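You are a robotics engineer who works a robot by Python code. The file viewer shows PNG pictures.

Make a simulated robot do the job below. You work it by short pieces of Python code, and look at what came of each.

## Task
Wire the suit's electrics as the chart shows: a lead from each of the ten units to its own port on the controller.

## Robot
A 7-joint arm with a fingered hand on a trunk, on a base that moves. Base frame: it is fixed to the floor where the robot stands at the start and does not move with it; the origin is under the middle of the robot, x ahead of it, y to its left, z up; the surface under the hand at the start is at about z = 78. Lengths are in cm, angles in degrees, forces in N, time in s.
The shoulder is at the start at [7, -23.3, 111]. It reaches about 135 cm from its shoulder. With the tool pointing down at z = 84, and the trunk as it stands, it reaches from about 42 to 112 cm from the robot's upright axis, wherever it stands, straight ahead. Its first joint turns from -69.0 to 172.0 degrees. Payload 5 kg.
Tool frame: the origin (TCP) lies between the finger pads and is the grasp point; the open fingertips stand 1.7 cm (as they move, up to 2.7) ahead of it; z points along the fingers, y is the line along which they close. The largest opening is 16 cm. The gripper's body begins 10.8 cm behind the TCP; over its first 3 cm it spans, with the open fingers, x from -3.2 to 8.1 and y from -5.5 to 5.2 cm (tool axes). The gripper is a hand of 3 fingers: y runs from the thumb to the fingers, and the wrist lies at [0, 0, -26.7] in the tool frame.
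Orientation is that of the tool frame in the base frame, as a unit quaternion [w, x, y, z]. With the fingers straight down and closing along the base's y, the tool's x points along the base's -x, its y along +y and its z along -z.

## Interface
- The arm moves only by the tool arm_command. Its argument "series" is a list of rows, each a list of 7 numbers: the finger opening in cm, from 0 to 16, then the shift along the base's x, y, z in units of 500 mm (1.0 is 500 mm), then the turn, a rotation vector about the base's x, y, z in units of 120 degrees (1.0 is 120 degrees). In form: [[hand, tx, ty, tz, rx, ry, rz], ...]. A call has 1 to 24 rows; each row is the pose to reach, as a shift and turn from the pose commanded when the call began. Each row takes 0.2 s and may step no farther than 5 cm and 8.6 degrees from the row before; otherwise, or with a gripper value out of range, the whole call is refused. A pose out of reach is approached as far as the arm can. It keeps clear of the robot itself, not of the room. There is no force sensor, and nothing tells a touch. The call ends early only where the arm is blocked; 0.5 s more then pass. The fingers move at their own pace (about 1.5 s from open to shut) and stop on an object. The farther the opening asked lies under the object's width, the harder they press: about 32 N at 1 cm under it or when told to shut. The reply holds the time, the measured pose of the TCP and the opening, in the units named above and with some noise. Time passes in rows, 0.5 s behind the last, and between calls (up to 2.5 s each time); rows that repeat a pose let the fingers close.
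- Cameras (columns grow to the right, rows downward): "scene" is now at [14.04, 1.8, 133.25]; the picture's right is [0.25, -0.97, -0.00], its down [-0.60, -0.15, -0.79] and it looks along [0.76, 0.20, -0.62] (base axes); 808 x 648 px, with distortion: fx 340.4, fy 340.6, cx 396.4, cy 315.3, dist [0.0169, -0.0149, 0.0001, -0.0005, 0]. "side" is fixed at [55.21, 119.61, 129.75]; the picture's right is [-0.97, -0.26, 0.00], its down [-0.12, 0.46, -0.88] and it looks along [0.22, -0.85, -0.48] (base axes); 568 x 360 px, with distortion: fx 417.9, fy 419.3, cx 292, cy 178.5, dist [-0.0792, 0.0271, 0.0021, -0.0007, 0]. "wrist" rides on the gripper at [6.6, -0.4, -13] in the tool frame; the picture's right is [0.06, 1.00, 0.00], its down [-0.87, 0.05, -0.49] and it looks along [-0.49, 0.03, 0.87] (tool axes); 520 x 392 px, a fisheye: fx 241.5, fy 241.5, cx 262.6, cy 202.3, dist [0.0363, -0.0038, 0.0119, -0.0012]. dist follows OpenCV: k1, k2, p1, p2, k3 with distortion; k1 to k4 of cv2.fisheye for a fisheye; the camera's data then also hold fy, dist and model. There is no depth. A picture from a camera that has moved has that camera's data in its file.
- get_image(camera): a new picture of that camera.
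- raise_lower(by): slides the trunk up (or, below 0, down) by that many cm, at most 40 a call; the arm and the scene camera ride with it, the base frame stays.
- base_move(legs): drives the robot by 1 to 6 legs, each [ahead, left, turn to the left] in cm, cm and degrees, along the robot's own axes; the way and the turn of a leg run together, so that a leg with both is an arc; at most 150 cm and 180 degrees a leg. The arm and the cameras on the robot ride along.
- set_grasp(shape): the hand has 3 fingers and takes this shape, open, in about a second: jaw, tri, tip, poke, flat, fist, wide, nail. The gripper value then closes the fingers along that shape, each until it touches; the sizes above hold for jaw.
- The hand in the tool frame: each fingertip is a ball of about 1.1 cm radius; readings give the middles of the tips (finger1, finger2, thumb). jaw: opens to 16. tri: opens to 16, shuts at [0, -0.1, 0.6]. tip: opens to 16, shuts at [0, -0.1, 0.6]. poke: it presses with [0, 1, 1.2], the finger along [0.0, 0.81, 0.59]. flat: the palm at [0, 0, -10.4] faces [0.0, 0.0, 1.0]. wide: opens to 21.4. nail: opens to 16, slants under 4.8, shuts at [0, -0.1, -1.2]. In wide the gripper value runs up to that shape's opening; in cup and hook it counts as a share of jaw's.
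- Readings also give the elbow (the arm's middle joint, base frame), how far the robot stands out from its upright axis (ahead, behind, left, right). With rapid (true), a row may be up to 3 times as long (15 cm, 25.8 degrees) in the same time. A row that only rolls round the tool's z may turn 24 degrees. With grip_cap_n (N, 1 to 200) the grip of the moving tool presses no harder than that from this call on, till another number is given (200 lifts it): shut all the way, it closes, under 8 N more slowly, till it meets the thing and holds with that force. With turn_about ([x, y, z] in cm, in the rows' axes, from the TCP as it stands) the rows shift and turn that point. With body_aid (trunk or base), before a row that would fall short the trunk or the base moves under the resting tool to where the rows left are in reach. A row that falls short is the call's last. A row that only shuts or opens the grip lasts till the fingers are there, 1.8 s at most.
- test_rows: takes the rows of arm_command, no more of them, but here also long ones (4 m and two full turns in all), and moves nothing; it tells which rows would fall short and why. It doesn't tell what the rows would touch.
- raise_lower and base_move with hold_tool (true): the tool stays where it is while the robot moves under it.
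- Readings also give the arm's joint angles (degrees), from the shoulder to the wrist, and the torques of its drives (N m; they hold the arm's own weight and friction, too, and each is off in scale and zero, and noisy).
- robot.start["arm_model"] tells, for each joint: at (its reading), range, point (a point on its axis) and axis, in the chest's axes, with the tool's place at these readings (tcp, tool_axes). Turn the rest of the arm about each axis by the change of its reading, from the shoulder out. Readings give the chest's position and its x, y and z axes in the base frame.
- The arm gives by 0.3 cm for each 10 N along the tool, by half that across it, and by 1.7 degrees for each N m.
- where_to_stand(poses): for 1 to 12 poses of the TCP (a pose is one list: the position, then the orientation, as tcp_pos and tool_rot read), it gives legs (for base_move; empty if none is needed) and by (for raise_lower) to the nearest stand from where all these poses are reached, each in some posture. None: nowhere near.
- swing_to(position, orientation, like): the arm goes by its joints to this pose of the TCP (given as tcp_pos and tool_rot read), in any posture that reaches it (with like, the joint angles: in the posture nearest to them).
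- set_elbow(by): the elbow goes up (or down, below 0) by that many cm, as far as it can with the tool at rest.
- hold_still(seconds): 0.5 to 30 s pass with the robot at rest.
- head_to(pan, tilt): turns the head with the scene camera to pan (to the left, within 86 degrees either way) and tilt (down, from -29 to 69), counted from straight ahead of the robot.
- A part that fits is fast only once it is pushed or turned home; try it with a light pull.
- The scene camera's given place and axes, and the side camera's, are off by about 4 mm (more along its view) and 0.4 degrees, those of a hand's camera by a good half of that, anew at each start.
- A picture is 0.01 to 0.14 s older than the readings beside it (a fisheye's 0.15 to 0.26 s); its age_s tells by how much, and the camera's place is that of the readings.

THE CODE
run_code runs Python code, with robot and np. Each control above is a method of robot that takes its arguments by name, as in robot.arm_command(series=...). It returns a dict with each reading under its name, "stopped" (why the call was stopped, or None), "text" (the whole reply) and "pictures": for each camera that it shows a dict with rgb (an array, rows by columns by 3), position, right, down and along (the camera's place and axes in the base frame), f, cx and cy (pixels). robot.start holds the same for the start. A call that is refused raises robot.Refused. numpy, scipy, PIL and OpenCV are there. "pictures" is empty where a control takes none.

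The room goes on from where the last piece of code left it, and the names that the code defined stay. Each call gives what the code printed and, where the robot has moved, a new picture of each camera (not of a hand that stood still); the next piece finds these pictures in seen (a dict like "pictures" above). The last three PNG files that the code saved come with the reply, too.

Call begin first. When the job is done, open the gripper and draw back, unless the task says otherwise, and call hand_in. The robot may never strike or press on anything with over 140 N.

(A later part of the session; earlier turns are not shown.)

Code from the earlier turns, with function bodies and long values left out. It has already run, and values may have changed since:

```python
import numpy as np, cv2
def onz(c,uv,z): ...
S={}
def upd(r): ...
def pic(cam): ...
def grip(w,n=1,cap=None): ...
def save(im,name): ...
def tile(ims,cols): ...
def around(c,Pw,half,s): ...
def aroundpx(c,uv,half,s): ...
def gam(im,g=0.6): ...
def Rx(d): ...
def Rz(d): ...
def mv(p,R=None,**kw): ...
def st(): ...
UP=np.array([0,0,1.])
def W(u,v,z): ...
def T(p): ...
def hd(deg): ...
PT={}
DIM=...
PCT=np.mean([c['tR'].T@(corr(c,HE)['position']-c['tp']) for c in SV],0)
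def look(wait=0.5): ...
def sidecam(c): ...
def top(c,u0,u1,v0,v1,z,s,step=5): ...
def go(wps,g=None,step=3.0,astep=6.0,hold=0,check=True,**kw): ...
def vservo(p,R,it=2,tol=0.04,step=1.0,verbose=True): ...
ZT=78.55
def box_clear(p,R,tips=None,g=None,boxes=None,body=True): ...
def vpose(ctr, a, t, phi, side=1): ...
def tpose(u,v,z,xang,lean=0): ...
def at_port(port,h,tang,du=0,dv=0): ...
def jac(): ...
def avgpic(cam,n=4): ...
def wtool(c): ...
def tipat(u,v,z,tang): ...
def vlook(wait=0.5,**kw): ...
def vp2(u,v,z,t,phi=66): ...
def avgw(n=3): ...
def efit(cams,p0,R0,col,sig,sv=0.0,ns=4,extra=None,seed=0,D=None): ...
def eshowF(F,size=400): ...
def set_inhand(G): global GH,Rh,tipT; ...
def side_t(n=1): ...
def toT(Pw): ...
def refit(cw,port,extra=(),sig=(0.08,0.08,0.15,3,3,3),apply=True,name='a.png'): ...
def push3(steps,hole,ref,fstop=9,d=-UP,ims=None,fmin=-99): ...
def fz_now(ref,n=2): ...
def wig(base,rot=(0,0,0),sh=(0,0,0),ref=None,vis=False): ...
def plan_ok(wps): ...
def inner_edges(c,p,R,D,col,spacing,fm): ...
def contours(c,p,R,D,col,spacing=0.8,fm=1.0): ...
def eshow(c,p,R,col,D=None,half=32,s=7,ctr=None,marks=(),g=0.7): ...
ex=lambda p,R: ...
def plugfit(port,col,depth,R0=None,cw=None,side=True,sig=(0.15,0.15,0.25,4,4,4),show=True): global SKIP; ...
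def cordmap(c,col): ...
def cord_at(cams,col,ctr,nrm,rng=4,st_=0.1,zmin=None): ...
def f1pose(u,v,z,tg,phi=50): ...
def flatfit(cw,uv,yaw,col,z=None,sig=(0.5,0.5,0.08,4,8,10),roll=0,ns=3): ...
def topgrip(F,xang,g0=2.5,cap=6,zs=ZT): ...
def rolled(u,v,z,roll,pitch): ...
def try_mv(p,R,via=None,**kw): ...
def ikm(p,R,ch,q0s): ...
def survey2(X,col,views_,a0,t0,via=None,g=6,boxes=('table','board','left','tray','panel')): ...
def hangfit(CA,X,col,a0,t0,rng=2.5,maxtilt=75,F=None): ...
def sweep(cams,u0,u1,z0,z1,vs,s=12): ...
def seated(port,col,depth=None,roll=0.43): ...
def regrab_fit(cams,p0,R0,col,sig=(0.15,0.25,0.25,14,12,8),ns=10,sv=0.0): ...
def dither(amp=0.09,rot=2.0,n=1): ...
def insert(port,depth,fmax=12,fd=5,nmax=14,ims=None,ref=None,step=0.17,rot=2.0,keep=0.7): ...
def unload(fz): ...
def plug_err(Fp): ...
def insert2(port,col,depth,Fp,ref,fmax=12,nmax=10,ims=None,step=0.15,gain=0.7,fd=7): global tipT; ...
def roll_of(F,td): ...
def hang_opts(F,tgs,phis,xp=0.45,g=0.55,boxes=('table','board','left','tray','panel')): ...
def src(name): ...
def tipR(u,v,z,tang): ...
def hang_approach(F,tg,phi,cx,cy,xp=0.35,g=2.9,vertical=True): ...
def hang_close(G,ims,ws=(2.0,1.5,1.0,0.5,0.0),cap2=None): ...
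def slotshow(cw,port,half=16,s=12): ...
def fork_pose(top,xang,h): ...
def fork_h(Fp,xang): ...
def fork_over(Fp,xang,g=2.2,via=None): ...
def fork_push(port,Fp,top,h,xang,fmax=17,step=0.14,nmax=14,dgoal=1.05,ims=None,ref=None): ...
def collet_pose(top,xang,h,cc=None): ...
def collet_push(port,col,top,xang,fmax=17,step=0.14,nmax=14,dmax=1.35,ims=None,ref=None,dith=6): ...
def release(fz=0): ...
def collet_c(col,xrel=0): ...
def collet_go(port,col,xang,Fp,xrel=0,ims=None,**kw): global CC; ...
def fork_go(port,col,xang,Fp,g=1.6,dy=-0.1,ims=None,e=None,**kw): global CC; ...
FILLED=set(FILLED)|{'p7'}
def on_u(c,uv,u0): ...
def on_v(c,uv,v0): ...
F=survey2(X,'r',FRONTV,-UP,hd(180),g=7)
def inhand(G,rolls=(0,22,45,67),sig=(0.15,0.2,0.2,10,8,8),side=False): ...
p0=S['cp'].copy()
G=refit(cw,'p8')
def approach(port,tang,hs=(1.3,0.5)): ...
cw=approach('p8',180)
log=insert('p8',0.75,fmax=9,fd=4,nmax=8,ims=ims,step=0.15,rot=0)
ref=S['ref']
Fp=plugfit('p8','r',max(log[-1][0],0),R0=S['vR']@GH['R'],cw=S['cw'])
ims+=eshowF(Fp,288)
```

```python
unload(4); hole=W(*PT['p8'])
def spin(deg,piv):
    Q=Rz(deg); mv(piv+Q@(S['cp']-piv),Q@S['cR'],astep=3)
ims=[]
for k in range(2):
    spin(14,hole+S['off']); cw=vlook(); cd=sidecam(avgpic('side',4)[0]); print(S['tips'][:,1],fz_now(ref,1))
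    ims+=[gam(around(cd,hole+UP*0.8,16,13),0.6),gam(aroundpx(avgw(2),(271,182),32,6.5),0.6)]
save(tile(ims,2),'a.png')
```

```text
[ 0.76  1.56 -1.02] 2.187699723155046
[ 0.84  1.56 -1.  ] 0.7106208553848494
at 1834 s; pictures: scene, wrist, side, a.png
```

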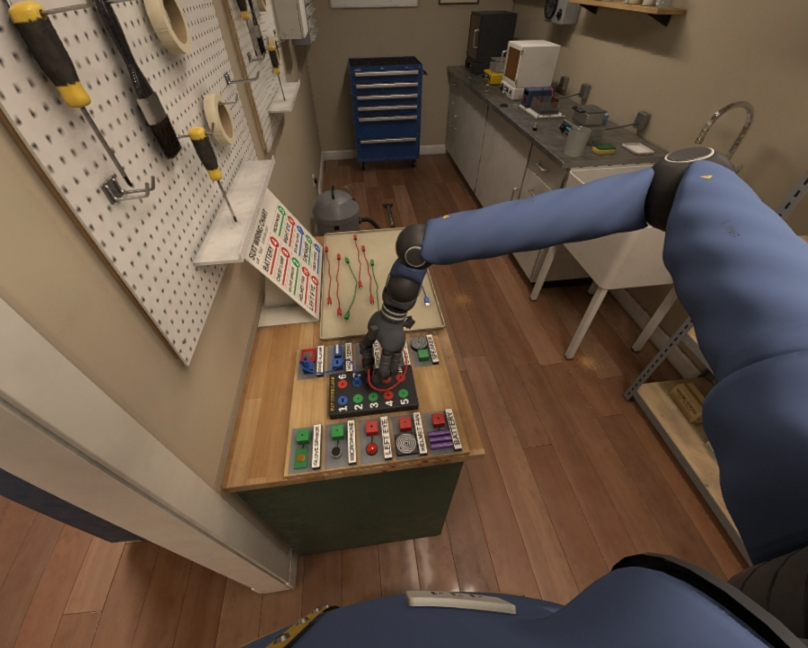

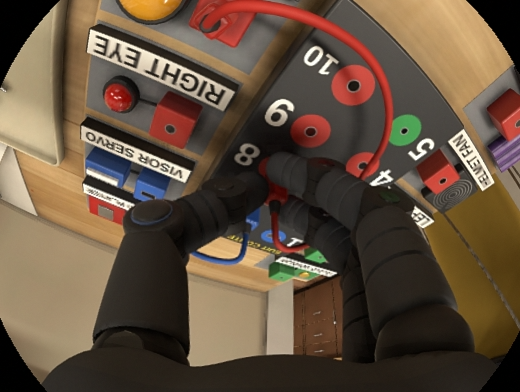

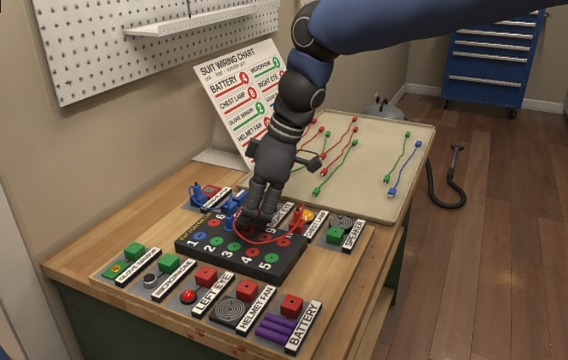

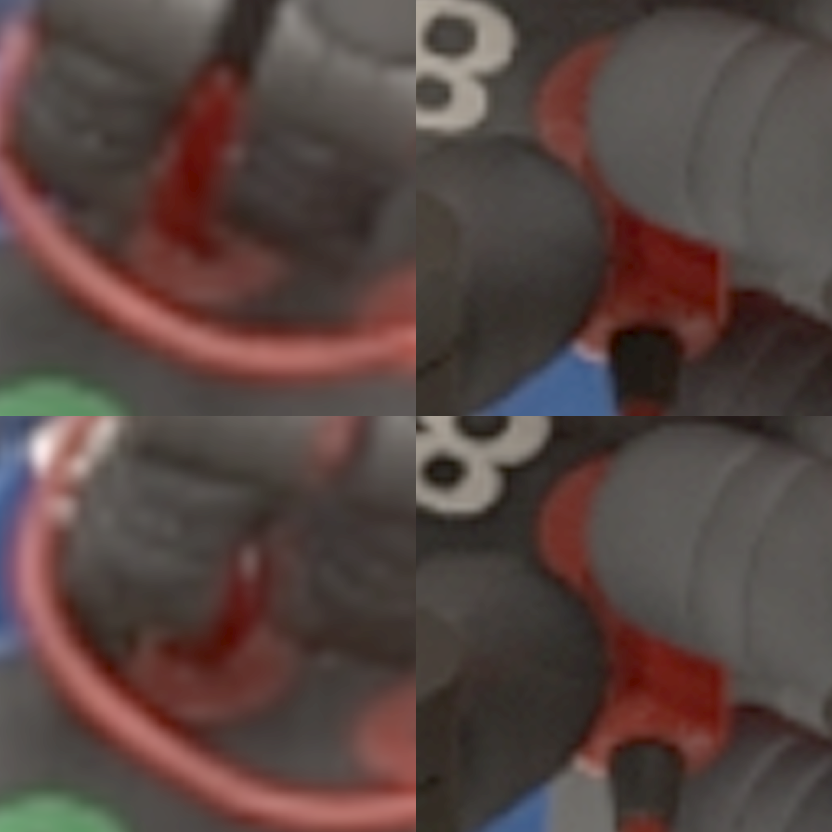

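```python
spin(-14,hole+S['off']); p0=S['cp'].copy(); y=S['cR'][:,1].copy(); y[2]=0; y/=np.linalg.norm(y); ims=[]; Gp=dict(GH); Gp['p']=GH['p']-GH['R'][:,0]*0.45
for d in (0,0.25,-0.25,0):
    mv(p0+y*d); cw=vlook(); J=jac(); dt=np.array(S['r']['joint torques'])-ref
    Gq=efit([wtool(cw)],Gp['p'],Gp['R'],'r',(0.15,0.15,0.25,8,6,6),ns=3); tip=S['vp']+S['vR']@(Gq['p']+Gq['R'][:,0]*2.22)
    print(d,Gq['p'],Gq['R'][:,0],'tip-hole',T(tip-hole),'tool',T(S['vp']-hole),S['tips'][:,1]); ims.append(eshow(wtool(cw),Gq['p'],Gq['R'],'r',half=32,s=5,ctr=(271,185)))
save(tile(ims,4),'a.png')
```

```text
0 [-0.15  0.51  0.91] [0.35 0.04 0.93] tip-hole [ 0.05  0.06 -0.37] tool [-0.3  -0.57  2.65] [ 0.84  1.56 -0.96]
0.25 [-0.22  0.41  1.01] [ 0.34 -0.04  0.94] tip-hole [ 0.19 -0.04 -0.44] tool [-0.35 -0.44  2.64] [ 0.69  1.56 -0.97]
-0.25 [-0.2  0.5  1. ] [0.35 0.02 0.94] tip-hole [ 0.15 -0.13 -0.45] tool [-0.3  -0.75  2.64] [ 0.74  1.56 -0.97]
0 [-0.19  0.5   0.98] [0.35 0.01 0.93] tip-hole [ 0.12 -0.08 -0.44] tool [-0.31 -0.67  2.64] [ 0.93  1.56 -0.97]
at 1840 s; pictures: scene, wrist, side, a.png
```

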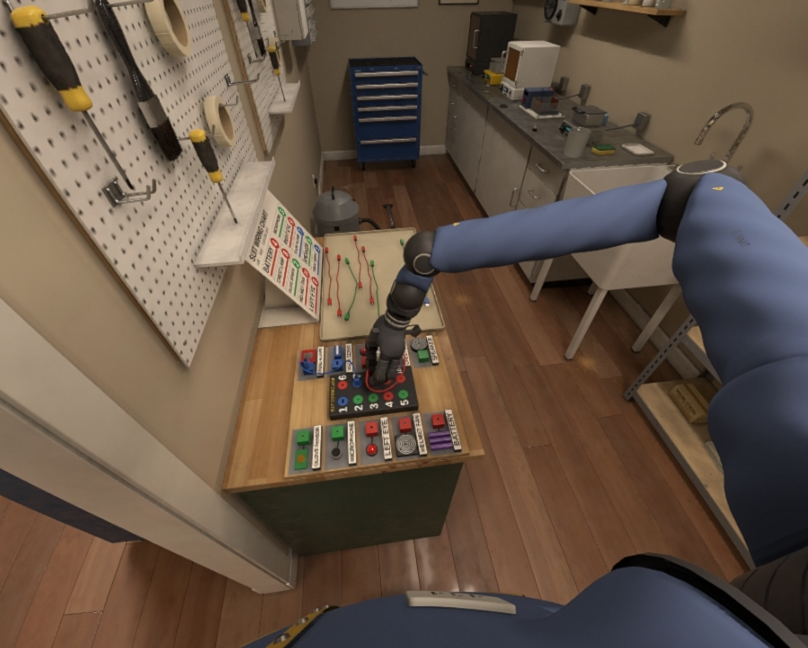

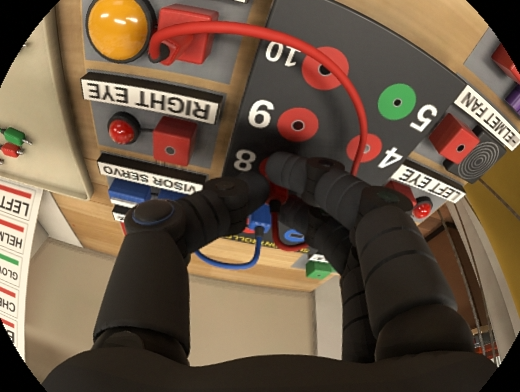

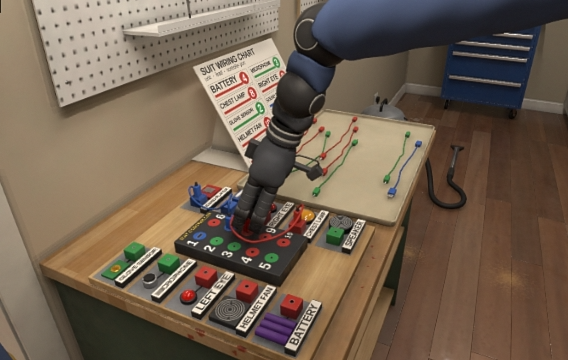

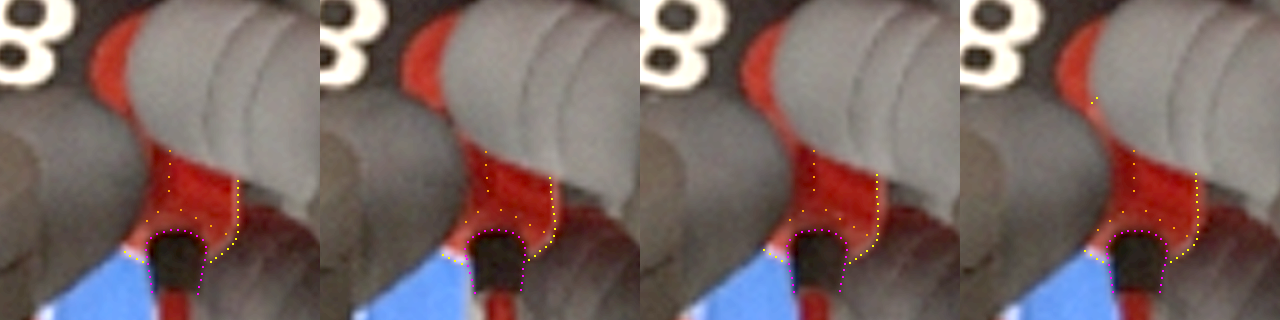

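```python
grip(0,2,cap=14); set_inhand(Gq); ims=[]
Fp=plugfit('p8','r',0.42,R0=S['vR']@Gq['R'],cw=vlook())
Fp,log=insert2('p8','r',0.92,Fp,ref,fmax=13,nmax=5,ims=ims,step=0.17,fd=30)
save(tile(ims+eshowF(Fp,290)[1:],3),'a.png')
```

```text
tipT [0.59 0.53 3.06] axis [0.35 0.01 0.93] t [ 0.93 -0.01 -0.35]
  depth 0.64 axis [-0.09 -0.02 -1.  ] n [ 0.9  -0.43 -0.07] [68, 11] sdz 0.05
  depth 0.71 axis [-0.04 -0.02 -1.  ] n [ 0.91 -0.41 -0.03] [63, 16] sdz 0.05
     F 2.9 tool z 2.56 [ 0.71  1.56 -0.97]
  depth 0.73 axis [ 0.01  0.01 -1.  ] n [ 0.92 -0.4   0.  ] [66, 13] sdz 0.06
     F 5.0 tool z 2.44 [ 0.71  1.56 -0.96]
  depth 0.80 axis [ 0.03  0.01 -1.  ] n [ 0.92 -0.38  0.02] [64, 14] sdz 0.06
     F 5.0 tool z 2.32 [ 0.71  1.56 -0.96]
  depth 0.88 axis [-0.01  0.01 -1.  ] n [ 0.91 -0.41 -0.01] [63, 14] sdz 0.05
     F 6.5 tool z 2.28 [ 0.71  1.56 -0.96]
  depth 0.85 axis [ 0.01 -0.01 -1.  ] n [ 0.92 -0.38  0.01] [61, 9] sdz 0.06
     F 10.8 tool z 2.24 [ 0.71  1.56 -0.91]
at 1846 s; pictures: scene, wrist, side, a.png
```

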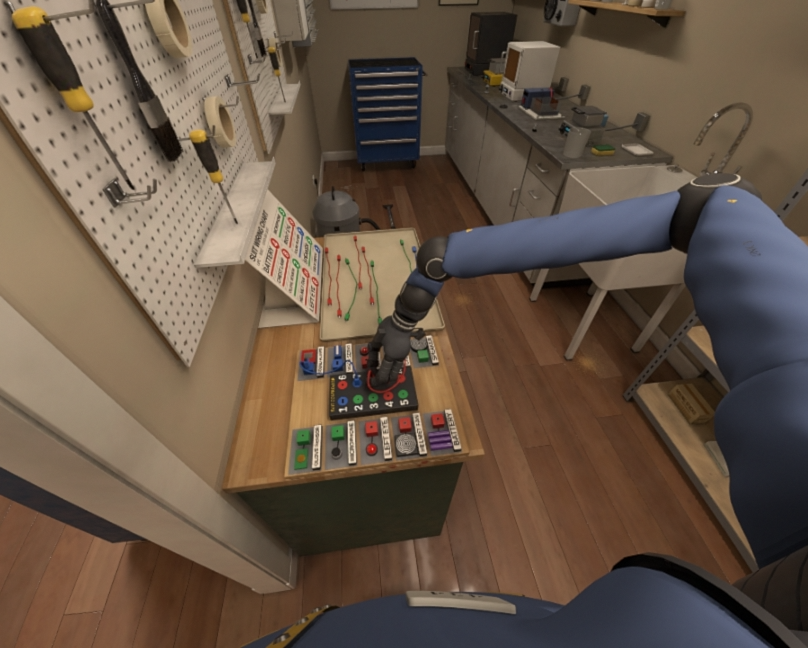

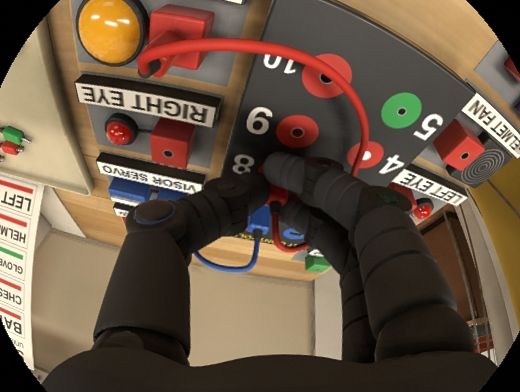

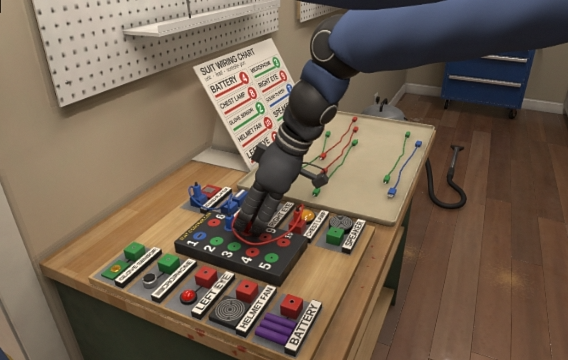

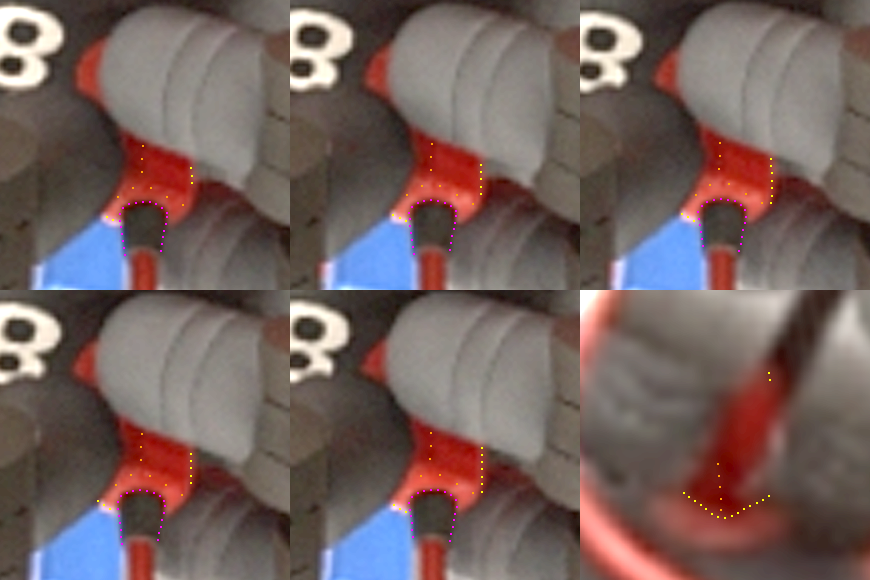

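```python
def release(fz=0,g=2.2):
    unload(fz); g0=max(0.4,S['r']['grip_width']); grip(g0+0.2,1,cap=5); grip(g0+0.8); grip(g,2)
release(10); mv(S['cp']+UP*1.6,step=0.5)
p,R=vpose(hole+UP*3.2+hd(185)*1.0,-UP,hd(185),68); mv(p+S['off'],R,g=3.2,step=0.8)
cw=vlook(); out=[plugfit('p8','r',0.8,R0=Fp['R']@Rx(ro),cw=cw,sig=(0.15,0.15,0.2,8,5,5)) for ro in (0,20,-20)]; Fp=max(out,key=lambda F:F['score'])
save(tile(eshowF(Fp,400)+[gam(around(avgw(2),Fp['p'],28,7),0.6)],3),'a.png')
```

```text
depth 0.90 axis [-0.05 -0.06 -1.  ] n [ 0.96 -0.27 -0.03] [150, 8] sdz 0.04
  depth 0.92 axis [-0.05 -0.06 -1.  ] n [ 0.96 -0.29 -0.03] [150, 6] sdz 0.04
  depth 0.88 axis [-0.05 -0.06 -1.  ] n [ 0.97 -0.22 -0.03] [151, 8] sdz 0.04
at 1854 s; pictures: scene, wrist, side, a.png
```

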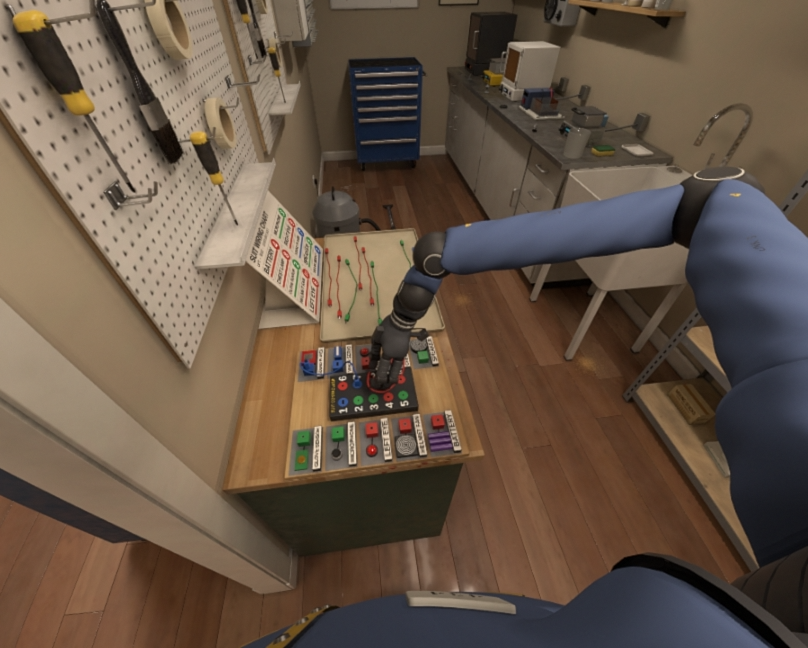

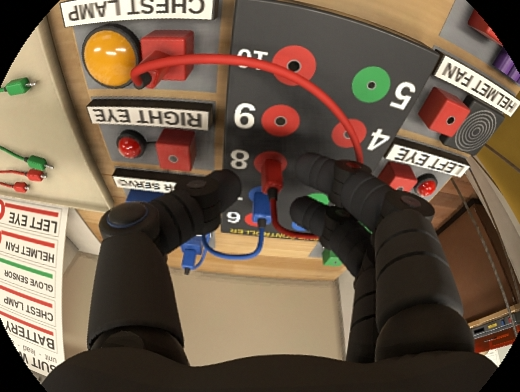

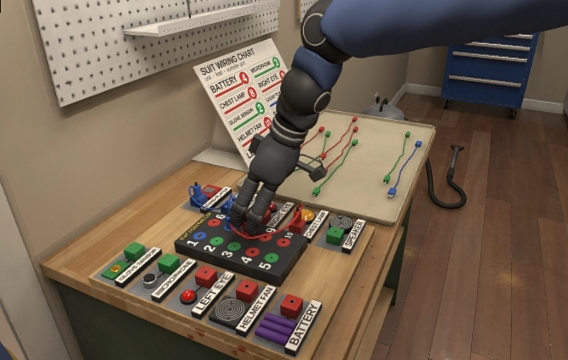

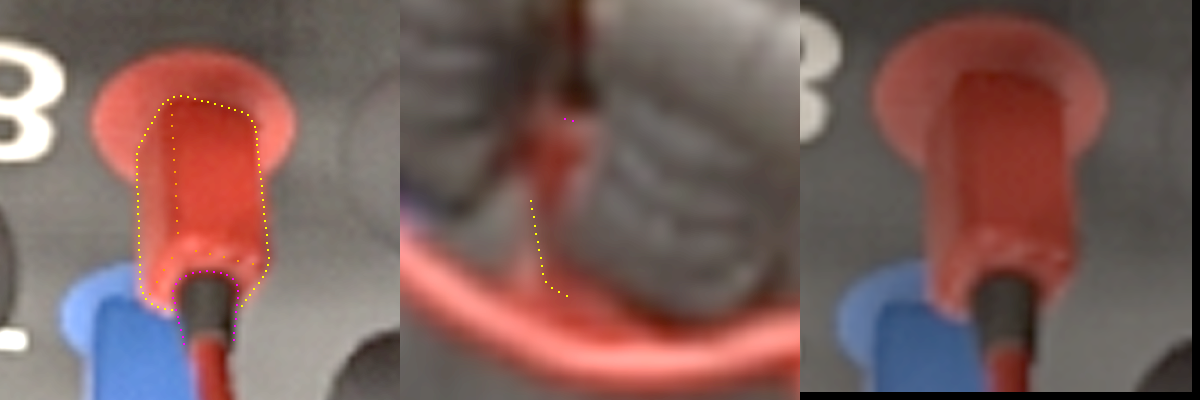

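```python
def diag_az(Fp,near):
    n=T(Fp['R'][:,2]); a=np.degrees(np.arctan2(n[1],n[0]))+45; return near+((a-near+45)%90-45)
xa=diag_az(Fp,195); print(xa)
top_=Fp['p']-Fp['R'][:,0]*1.27; CC=np.array([0,0.9,1.2])
p,R=collet_pose(top_,xa,1.0); mv(p+S['off'],R,step=0.8,astep=4,g=2.4)
ims=[]; log=fork_go('p8','r',xa,Fp,g=1.6,dy=0.0,e=0.86,ims=ims,fmax=17)
save(tile(ims,6),'a.png')
```

```text
212.0418710756487
 CC [-0.02  1.84  1.28]
  d 0.53 F 1.4 [0.06 0.13] [ 1.77  1.89 -2.03] [0.52 0.67 0.48]
  d 0.65 F 3.2 [0.03 0.14] [ 1.77  1.98 -2.03] [0.52 0.56 0.48]
  d 0.64 F 5.0 [0.  0.1] [ 1.77  1.93 -2.03] [0.52 0.61 0.48]
  d 0.80 F 6.0 [-0.02  0.01] [ 1.95  1.83 -2.03] [0.67 0.62 0.48]
  d 0.81 F 4.3 [-0.01  0.01] [ 1.95  1.83 -2.03] [0.67 0.62 0.48]
  d 0.83 F 7.6 [-0.02  0.03] [ 1.95  1.83 -2.03] [0.67 0.62 0.48]
  d 0.84 F 10.5 [-0.02  0.04] [ 2.01  1.83 -2.03] [0.65 0.62 0.48]
  d 0.83 F 12.0 [-0.03  0.04] [ 1.78  1.72 -2.03] [0.6  0.66 0.48]
  d 0.85 F 15.3 [-0.01 -0.  ] [ 2.    1.79 -2.03] [0.6  0.64 0.48]
  d 0.85 F 18.4 [-0.01  0.03] [ 1.91  1.79 -2.03] [0.7  0.64 0.48]
at 1874 s; pictures: scene, wrist, side, a.png
```

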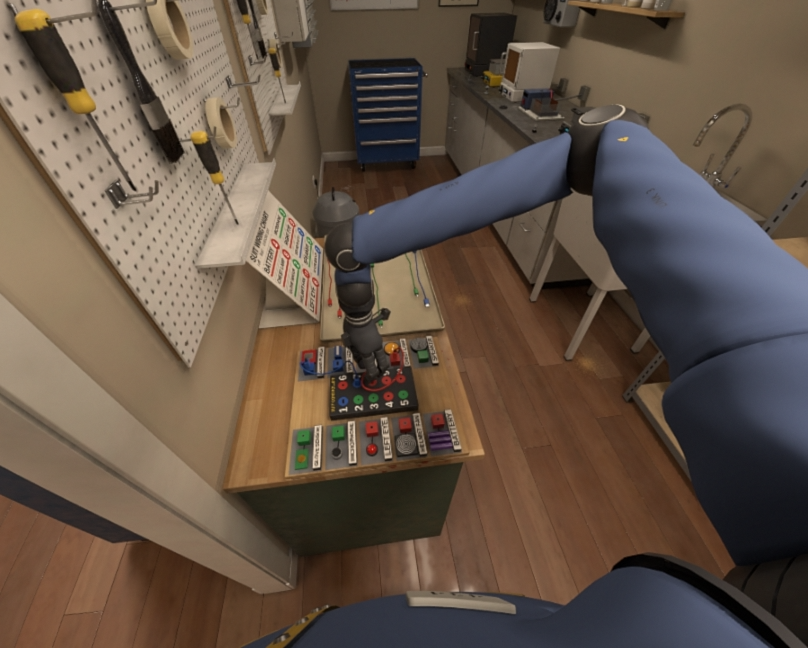

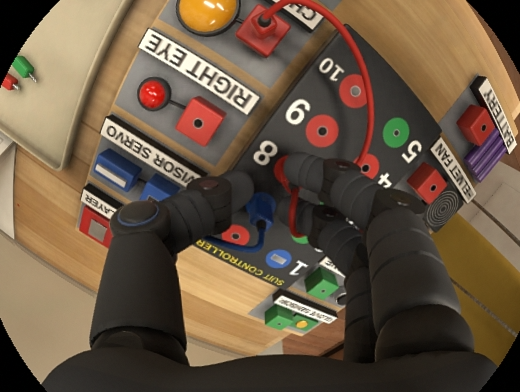

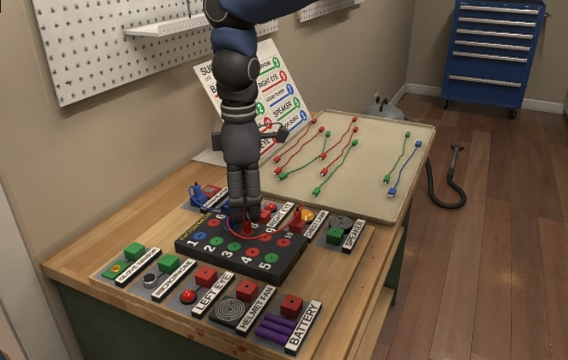

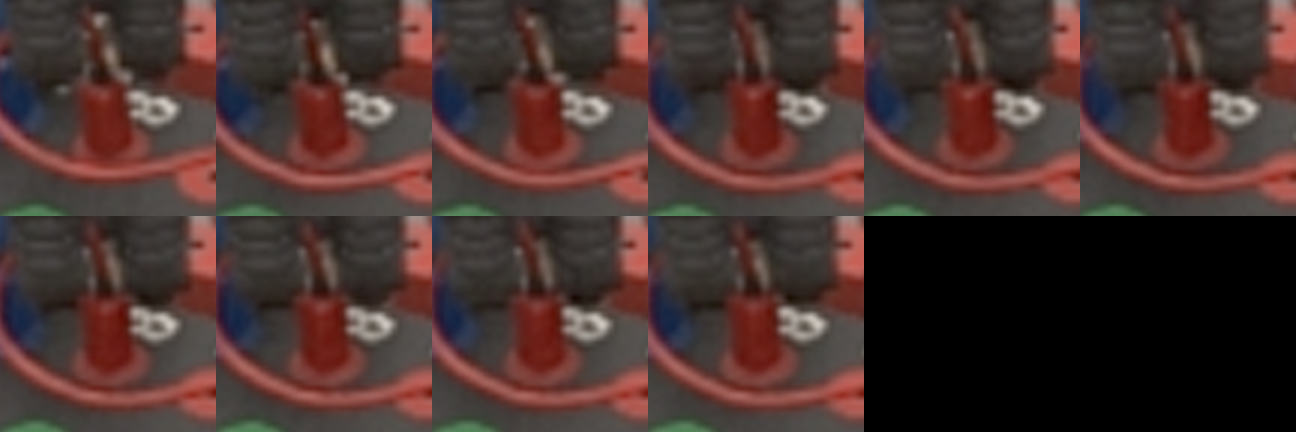

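```python
def check_seat(port,col,Fp,xa,back=2.2):
    mv(S['cp']+UP*1.6,step=0.6); mv(S['cp']+S['cR'][:,1]*2.0+UP*0.3,g=3.4,step=0.8)
    cw=vlook(); F_=plugfit(port,col,DIM[col]['tip']-0.05,R0=Fp['R'],cw=cw,sig=(0.1,0.1,0.2,8,4,4)); save(tile(eshowF(F_,300),2),'b.png'); return F_
Fp=check_seat('p8','r',Fp,xa); FILLED|={'p8'}
go([(S['cp']+UP*9,None),tpose(68,72,101,180)],g=9,step=2)
cw=vlook(); save(top(cw,48,92,52,94,83.5,20),'a.png')
```

```text
depth 0.81 axis [-0.05 -0.03 -1.  ] n [ 0.99 -0.15 -0.05] [120, 22] sdz 0.06
at 1879 s; pictures: scene, wrist, side, b.png, a.png
```

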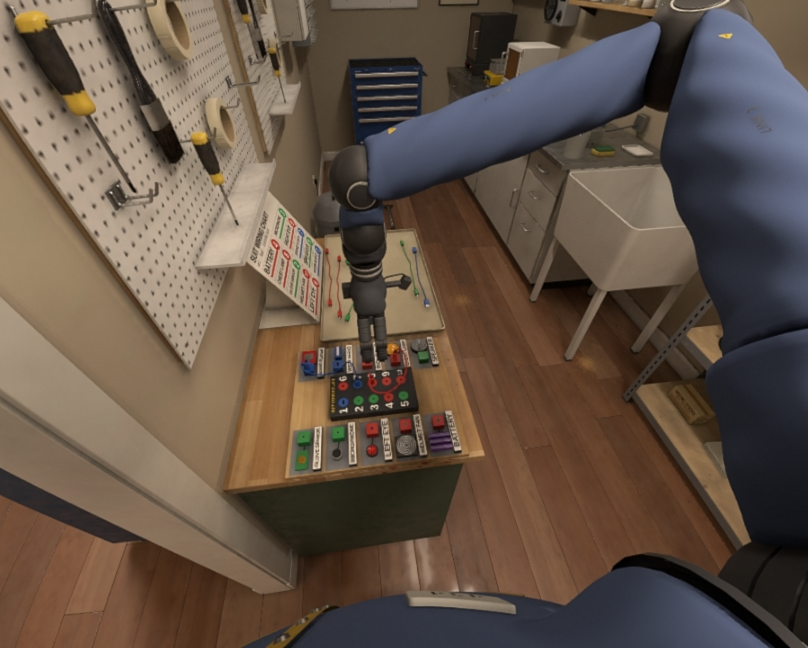

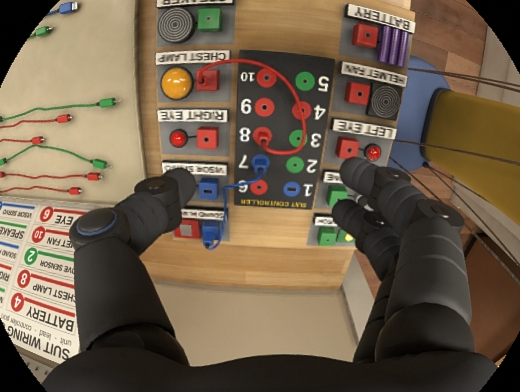

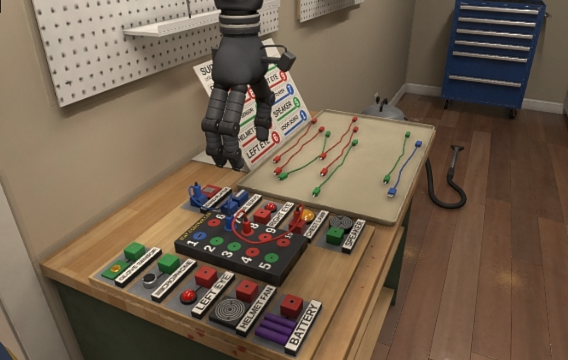

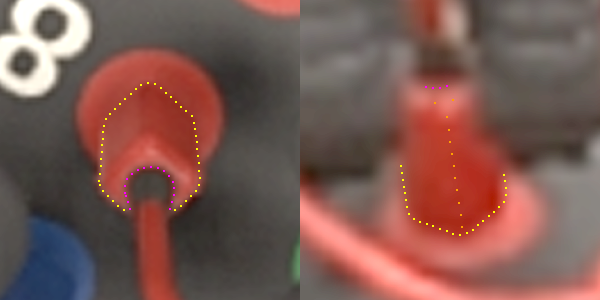

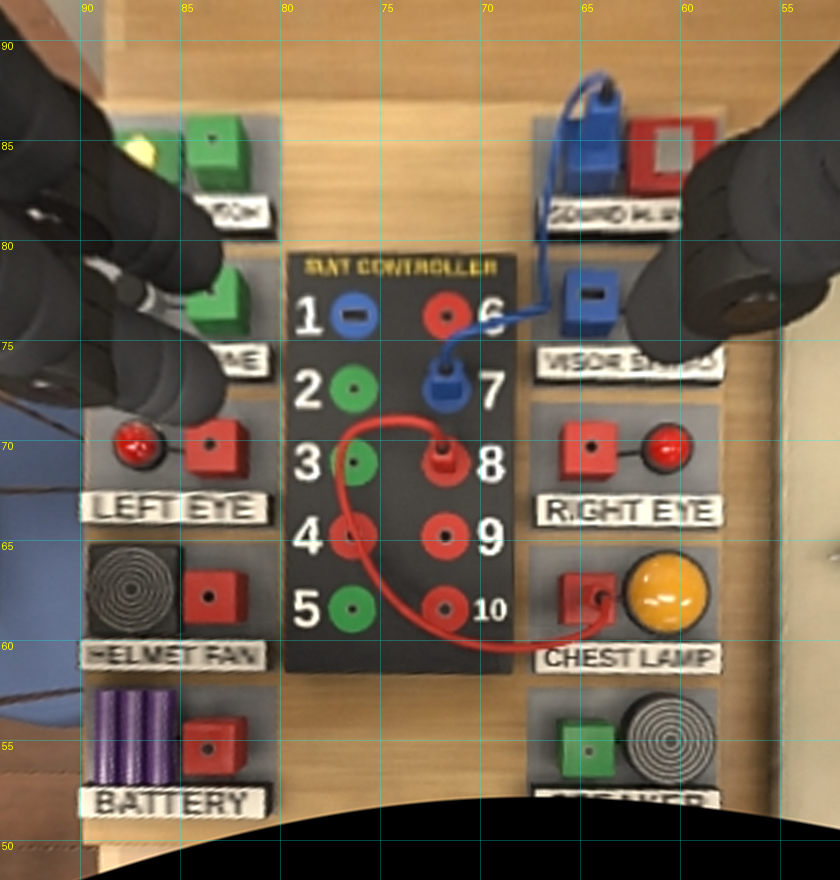

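```python
def campose(u,v,z,tg,phi):
    R=vpose(np.zeros(3),-UP,hd(tg),phi)[1]; return W(u,v,z)-R@PCT,R
p,R=campose(52,73.5,83.9,180,0); print(T(p),box_clear(p,R,g=7,boxes=('board','right','left','ctl')))
ok=try_mv(p,R,via=[vp2(58,73,102,180,50),(p+UP*8+hd(180)*6,R),(p+UP*5,R)],g=7,step=2)
if ok:
    cw=avgw(4); st()
    ims=[]
    for port,col in (('p8','r'),('chest','r'),('p7','b'),('sound','b')):
        h=W(*PT[port]); ims.append(gam(around(cw,h+UP*1.0,26,7),0.7))
    save(tile(ims,4),'a.png')
```

```text
[64.97 74.18 90.56] {'board': 1.81, 'right': 5.06, 'left': 6.03, 'ctl': 4.6}
t 1886.5 p [76.3  62.39 90.5 ] err [-0.02 -0.05 -0.06] [-0.09 -0.07  0.01] q [  60.5   55.1 -105.9  104.3   12.1   40.8  -34.9] g 6.96
at 1886 s; pictures: scene, wrist, side, a.png
```

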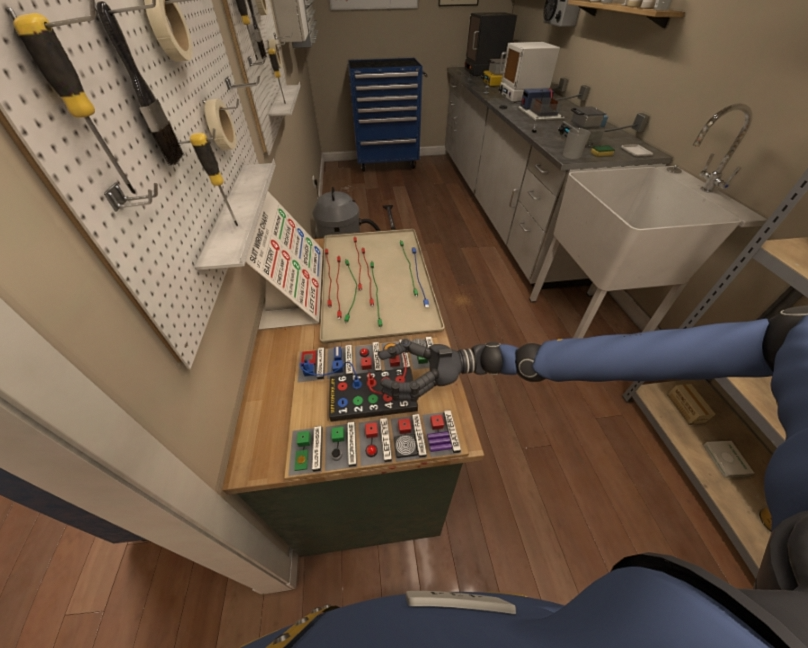

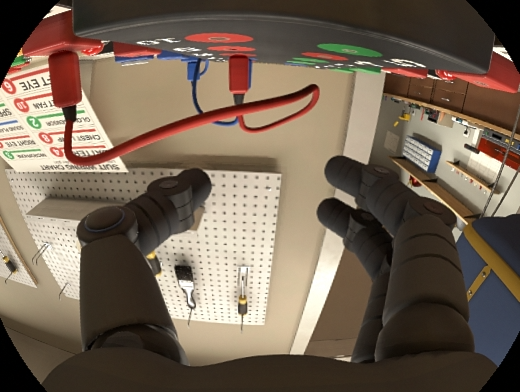

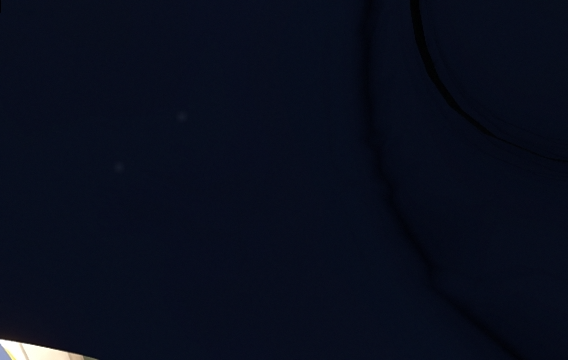

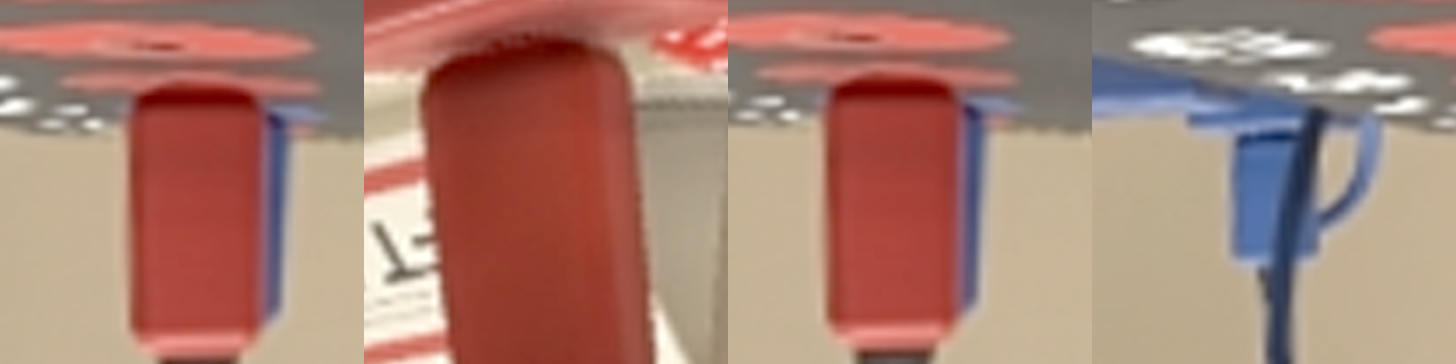

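```python
p0,R0=S['cp'].copy(),S['cR'].copy()
go([(p0+UP*6,R0),vp2(56,70,103,180,45),tpose(55,58,100,150),tpose(49,42,92,90),tpose(48.8,39.8,84.5,90)],g=4,step=2.5)
cw=look(0.8); st()
F=flatfit(cw,(48.1,39.8),90,'b',sig=(0.5,0.5,0.08,4,8,8),ns=3)
save(tile([eshowF(F,400)[0],top(cw,42,53,34,45,ZT+0.6,36),top(cw,42,53,34,45,79.7,36)],3),'a.png')
```

```text
t 1895.3 p [54.74 31.24 84.24] err [ 0.04  0.04 -0.26] [-0.03 -0.32  0.01] q [  89.6   21.6 -114.3   60.5  -67.9   11.3   41.5] g 4.05
 flat [48.05 39.82 79.05] yaw 87.9 pitch -8.0 [158] rms 0.16 129.2
at 1895 s; pictures: scene, wrist, side, a.png
```

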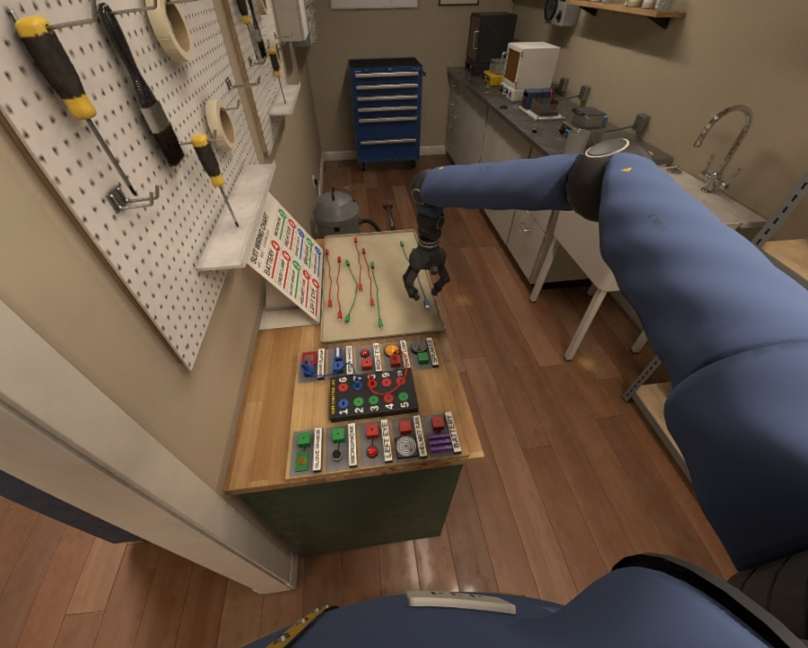

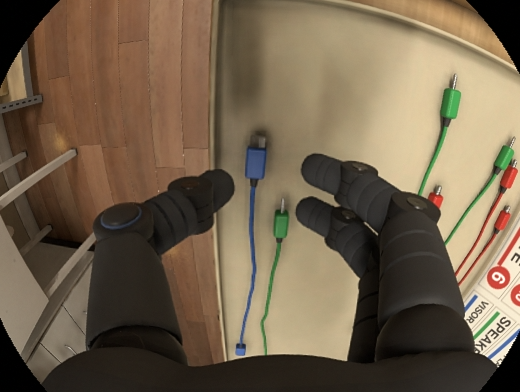

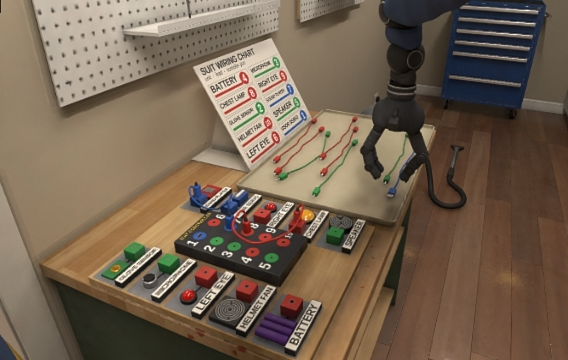

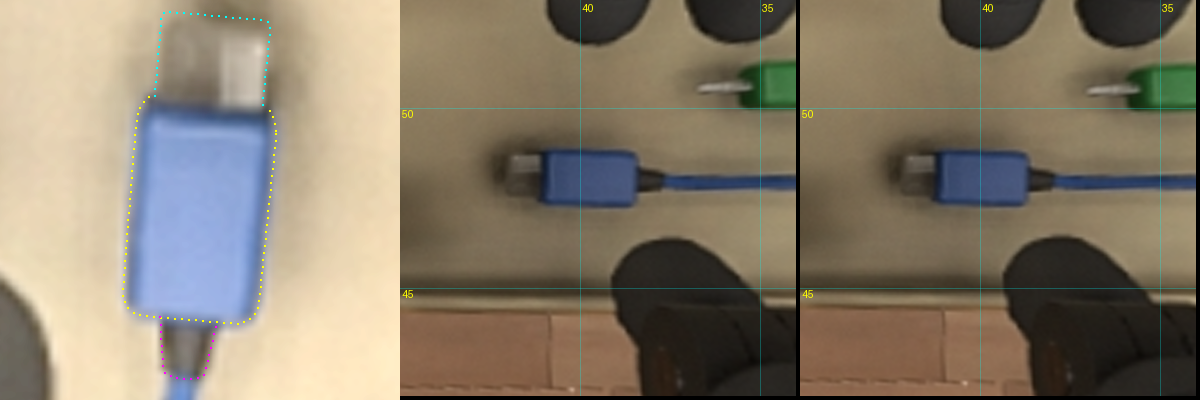

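```python
F1=dict(F); F1['p']=F['p']+hd(0)*0.28
cw=topgrip(F1,89,g0=2.2)
save(gam(aroundpx(cw,(271,185),50,6),0.7),'a.png')
```

```text
topgrip touch True z 80.31 [ 1.66  1.67 -1.81] [ 1.66  1.67 -1.81]
at 1905 s; pictures: scene, wrist, side, a.png
```

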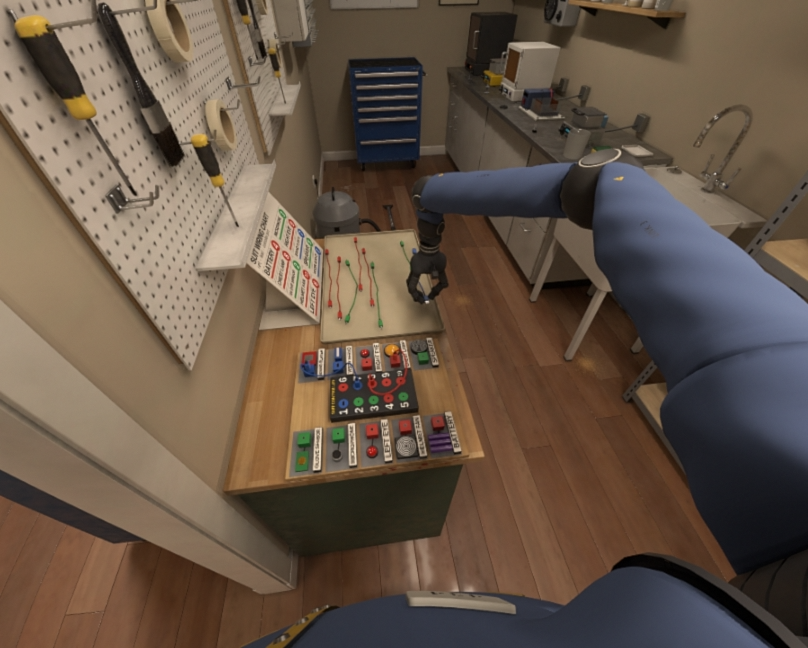

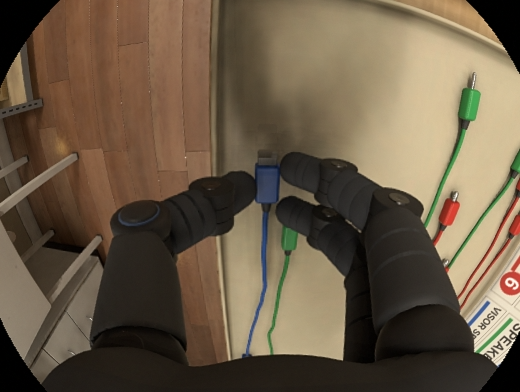

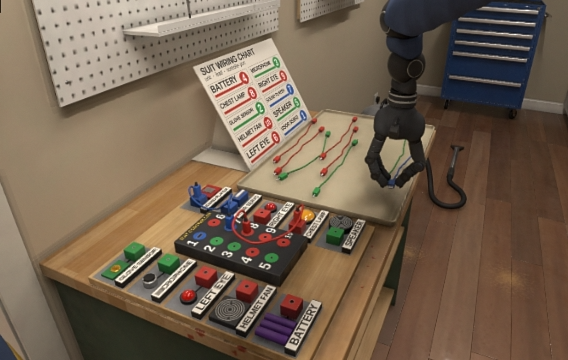

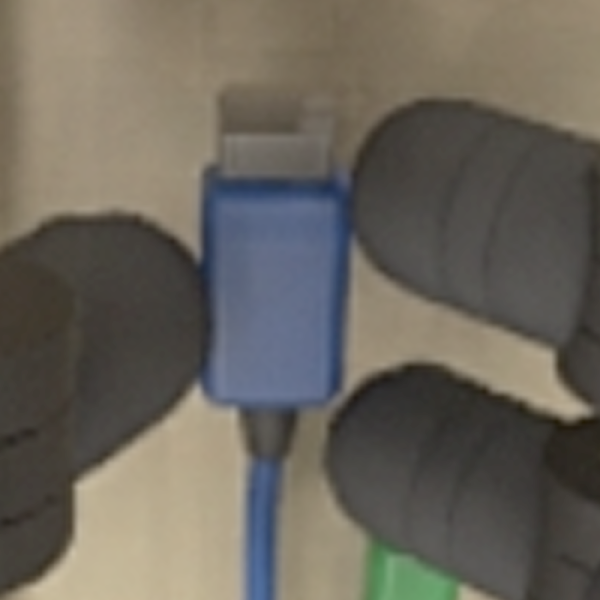

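```python
def lift_lead(xa,z=113,dv=-6):
    u,v,_=T(S['cp']); go([tpose(u,v-1,88,xa),tpose(u,v+dv*0.6,100,xa),tpose(u,v+dv,z,xa)],step=1.8)
lift_lead(89)
go([tpose(46,46,113,45),tpose(44.5,54.6,113,0)],step=1.8,astep=4)
upd(robot.hold_still(seconds=2))
go([tpose(44.5,54.6,106,0)],step=1.5); cw=look(1.5); print(S['tips'][:,1]); st()
cs_=pic('scene'); cd=sidecam(pic('side'))
save(tile([cs_['rgb'][220:420,360:560].repeat(3,0).repeat(3,1),cd['rgb'][100:300,310:510].repeat(3,0).repeat(3,1)],2),'a.png')
```

```text
[ 0.61  0.65 -0.68]
t 1919.8 p [ 52.92  46.49 105.96] err [ 0.02 -0.02 -0.04] [ 0.21 -0.25 -0.26] q [ 113.    36.3 -121.    96.2  -71.2   16.4  148. ] g 0.0
at 1920 s; pictures: scene, wrist, side, a.png
```

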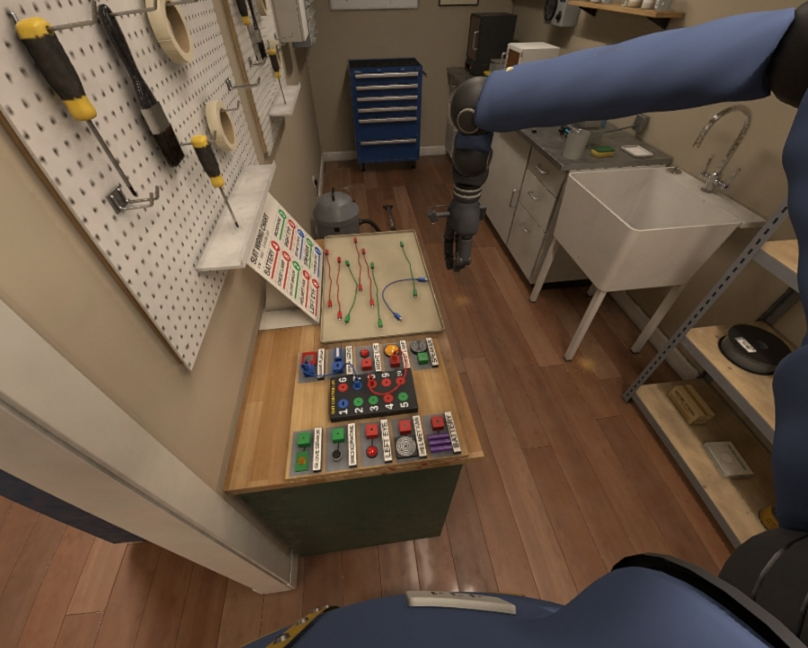

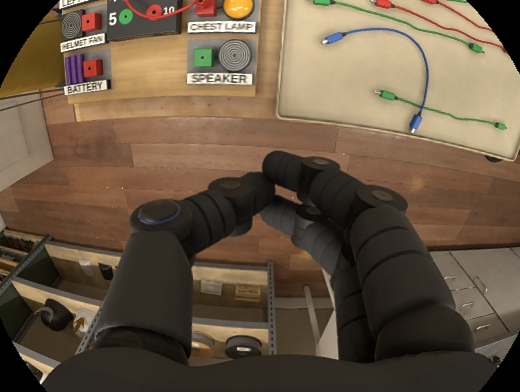

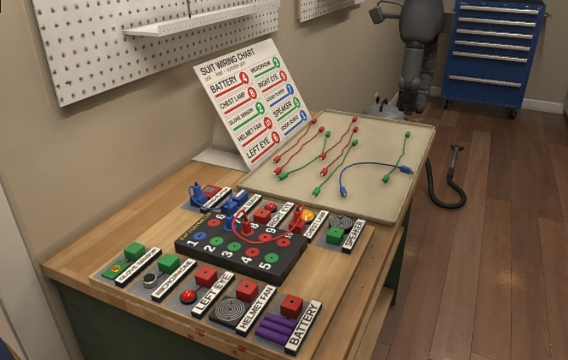

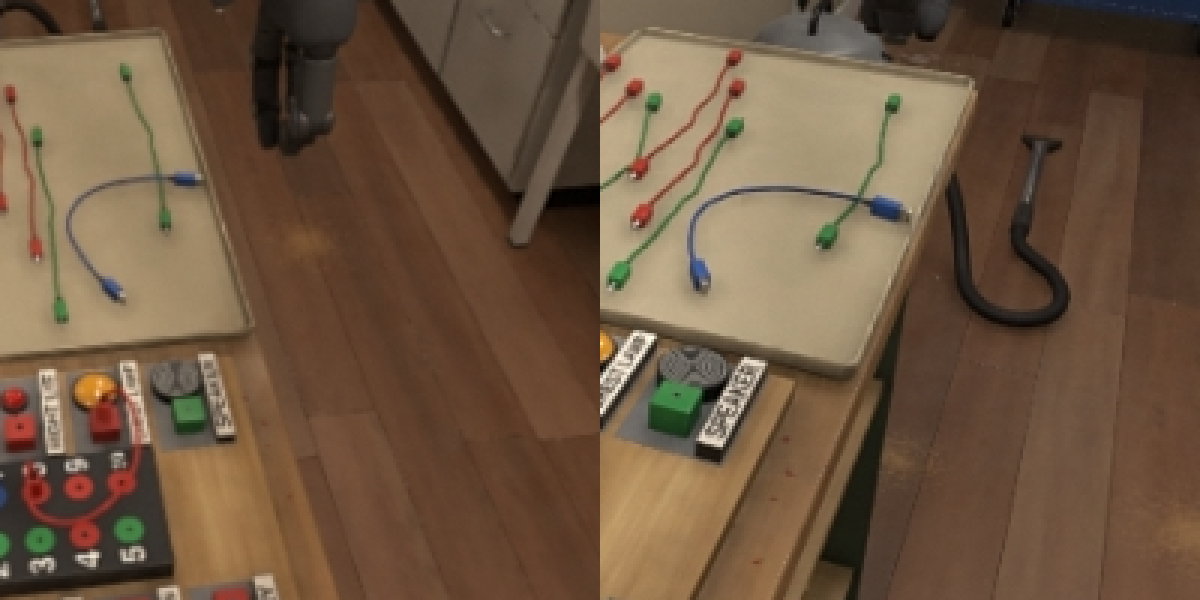

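```python
Xb=onz(cs_,(398,317),ZT+0.6); Xb=np.array(Xb).reshape(-1)[:3]; print(T(Xb)); ub,vb,_=T(Xb)
go([tpose(52,48,100,60),tpose(ub,vb,90,120),tpose(ub,vb,84.5,120)],g=4,step=2.5)
cw=look(0.8)
Fs=[flatfit(cw,(ub,vb),120,'b',sig=(0.8,0.8,0.08,4,8,15),ns=4,roll=r_) for r_ in (0,90)]; F=max(Fs,key=lambda F:F['score'])
save(tile([eshowF(Fs[0],400)[0],eshowF(Fs[1],400)[0],top(cw,ub-6,ub+6,vb-6,vb+6,ZT+0.6,33)],3),'a.png')
```

```text
[57.42 45.21 79.15]
 flat [58.67 44.51 79.16] yaw 122.2 pitch -2.4 [71] rms 0.26 85.9
 flat [58.66 44.65 79.31] yaw 120.0 pitch -2.2 [165] rms 0.20 132.6
at 1926 s; pictures: scene, wrist, side, a.png
```

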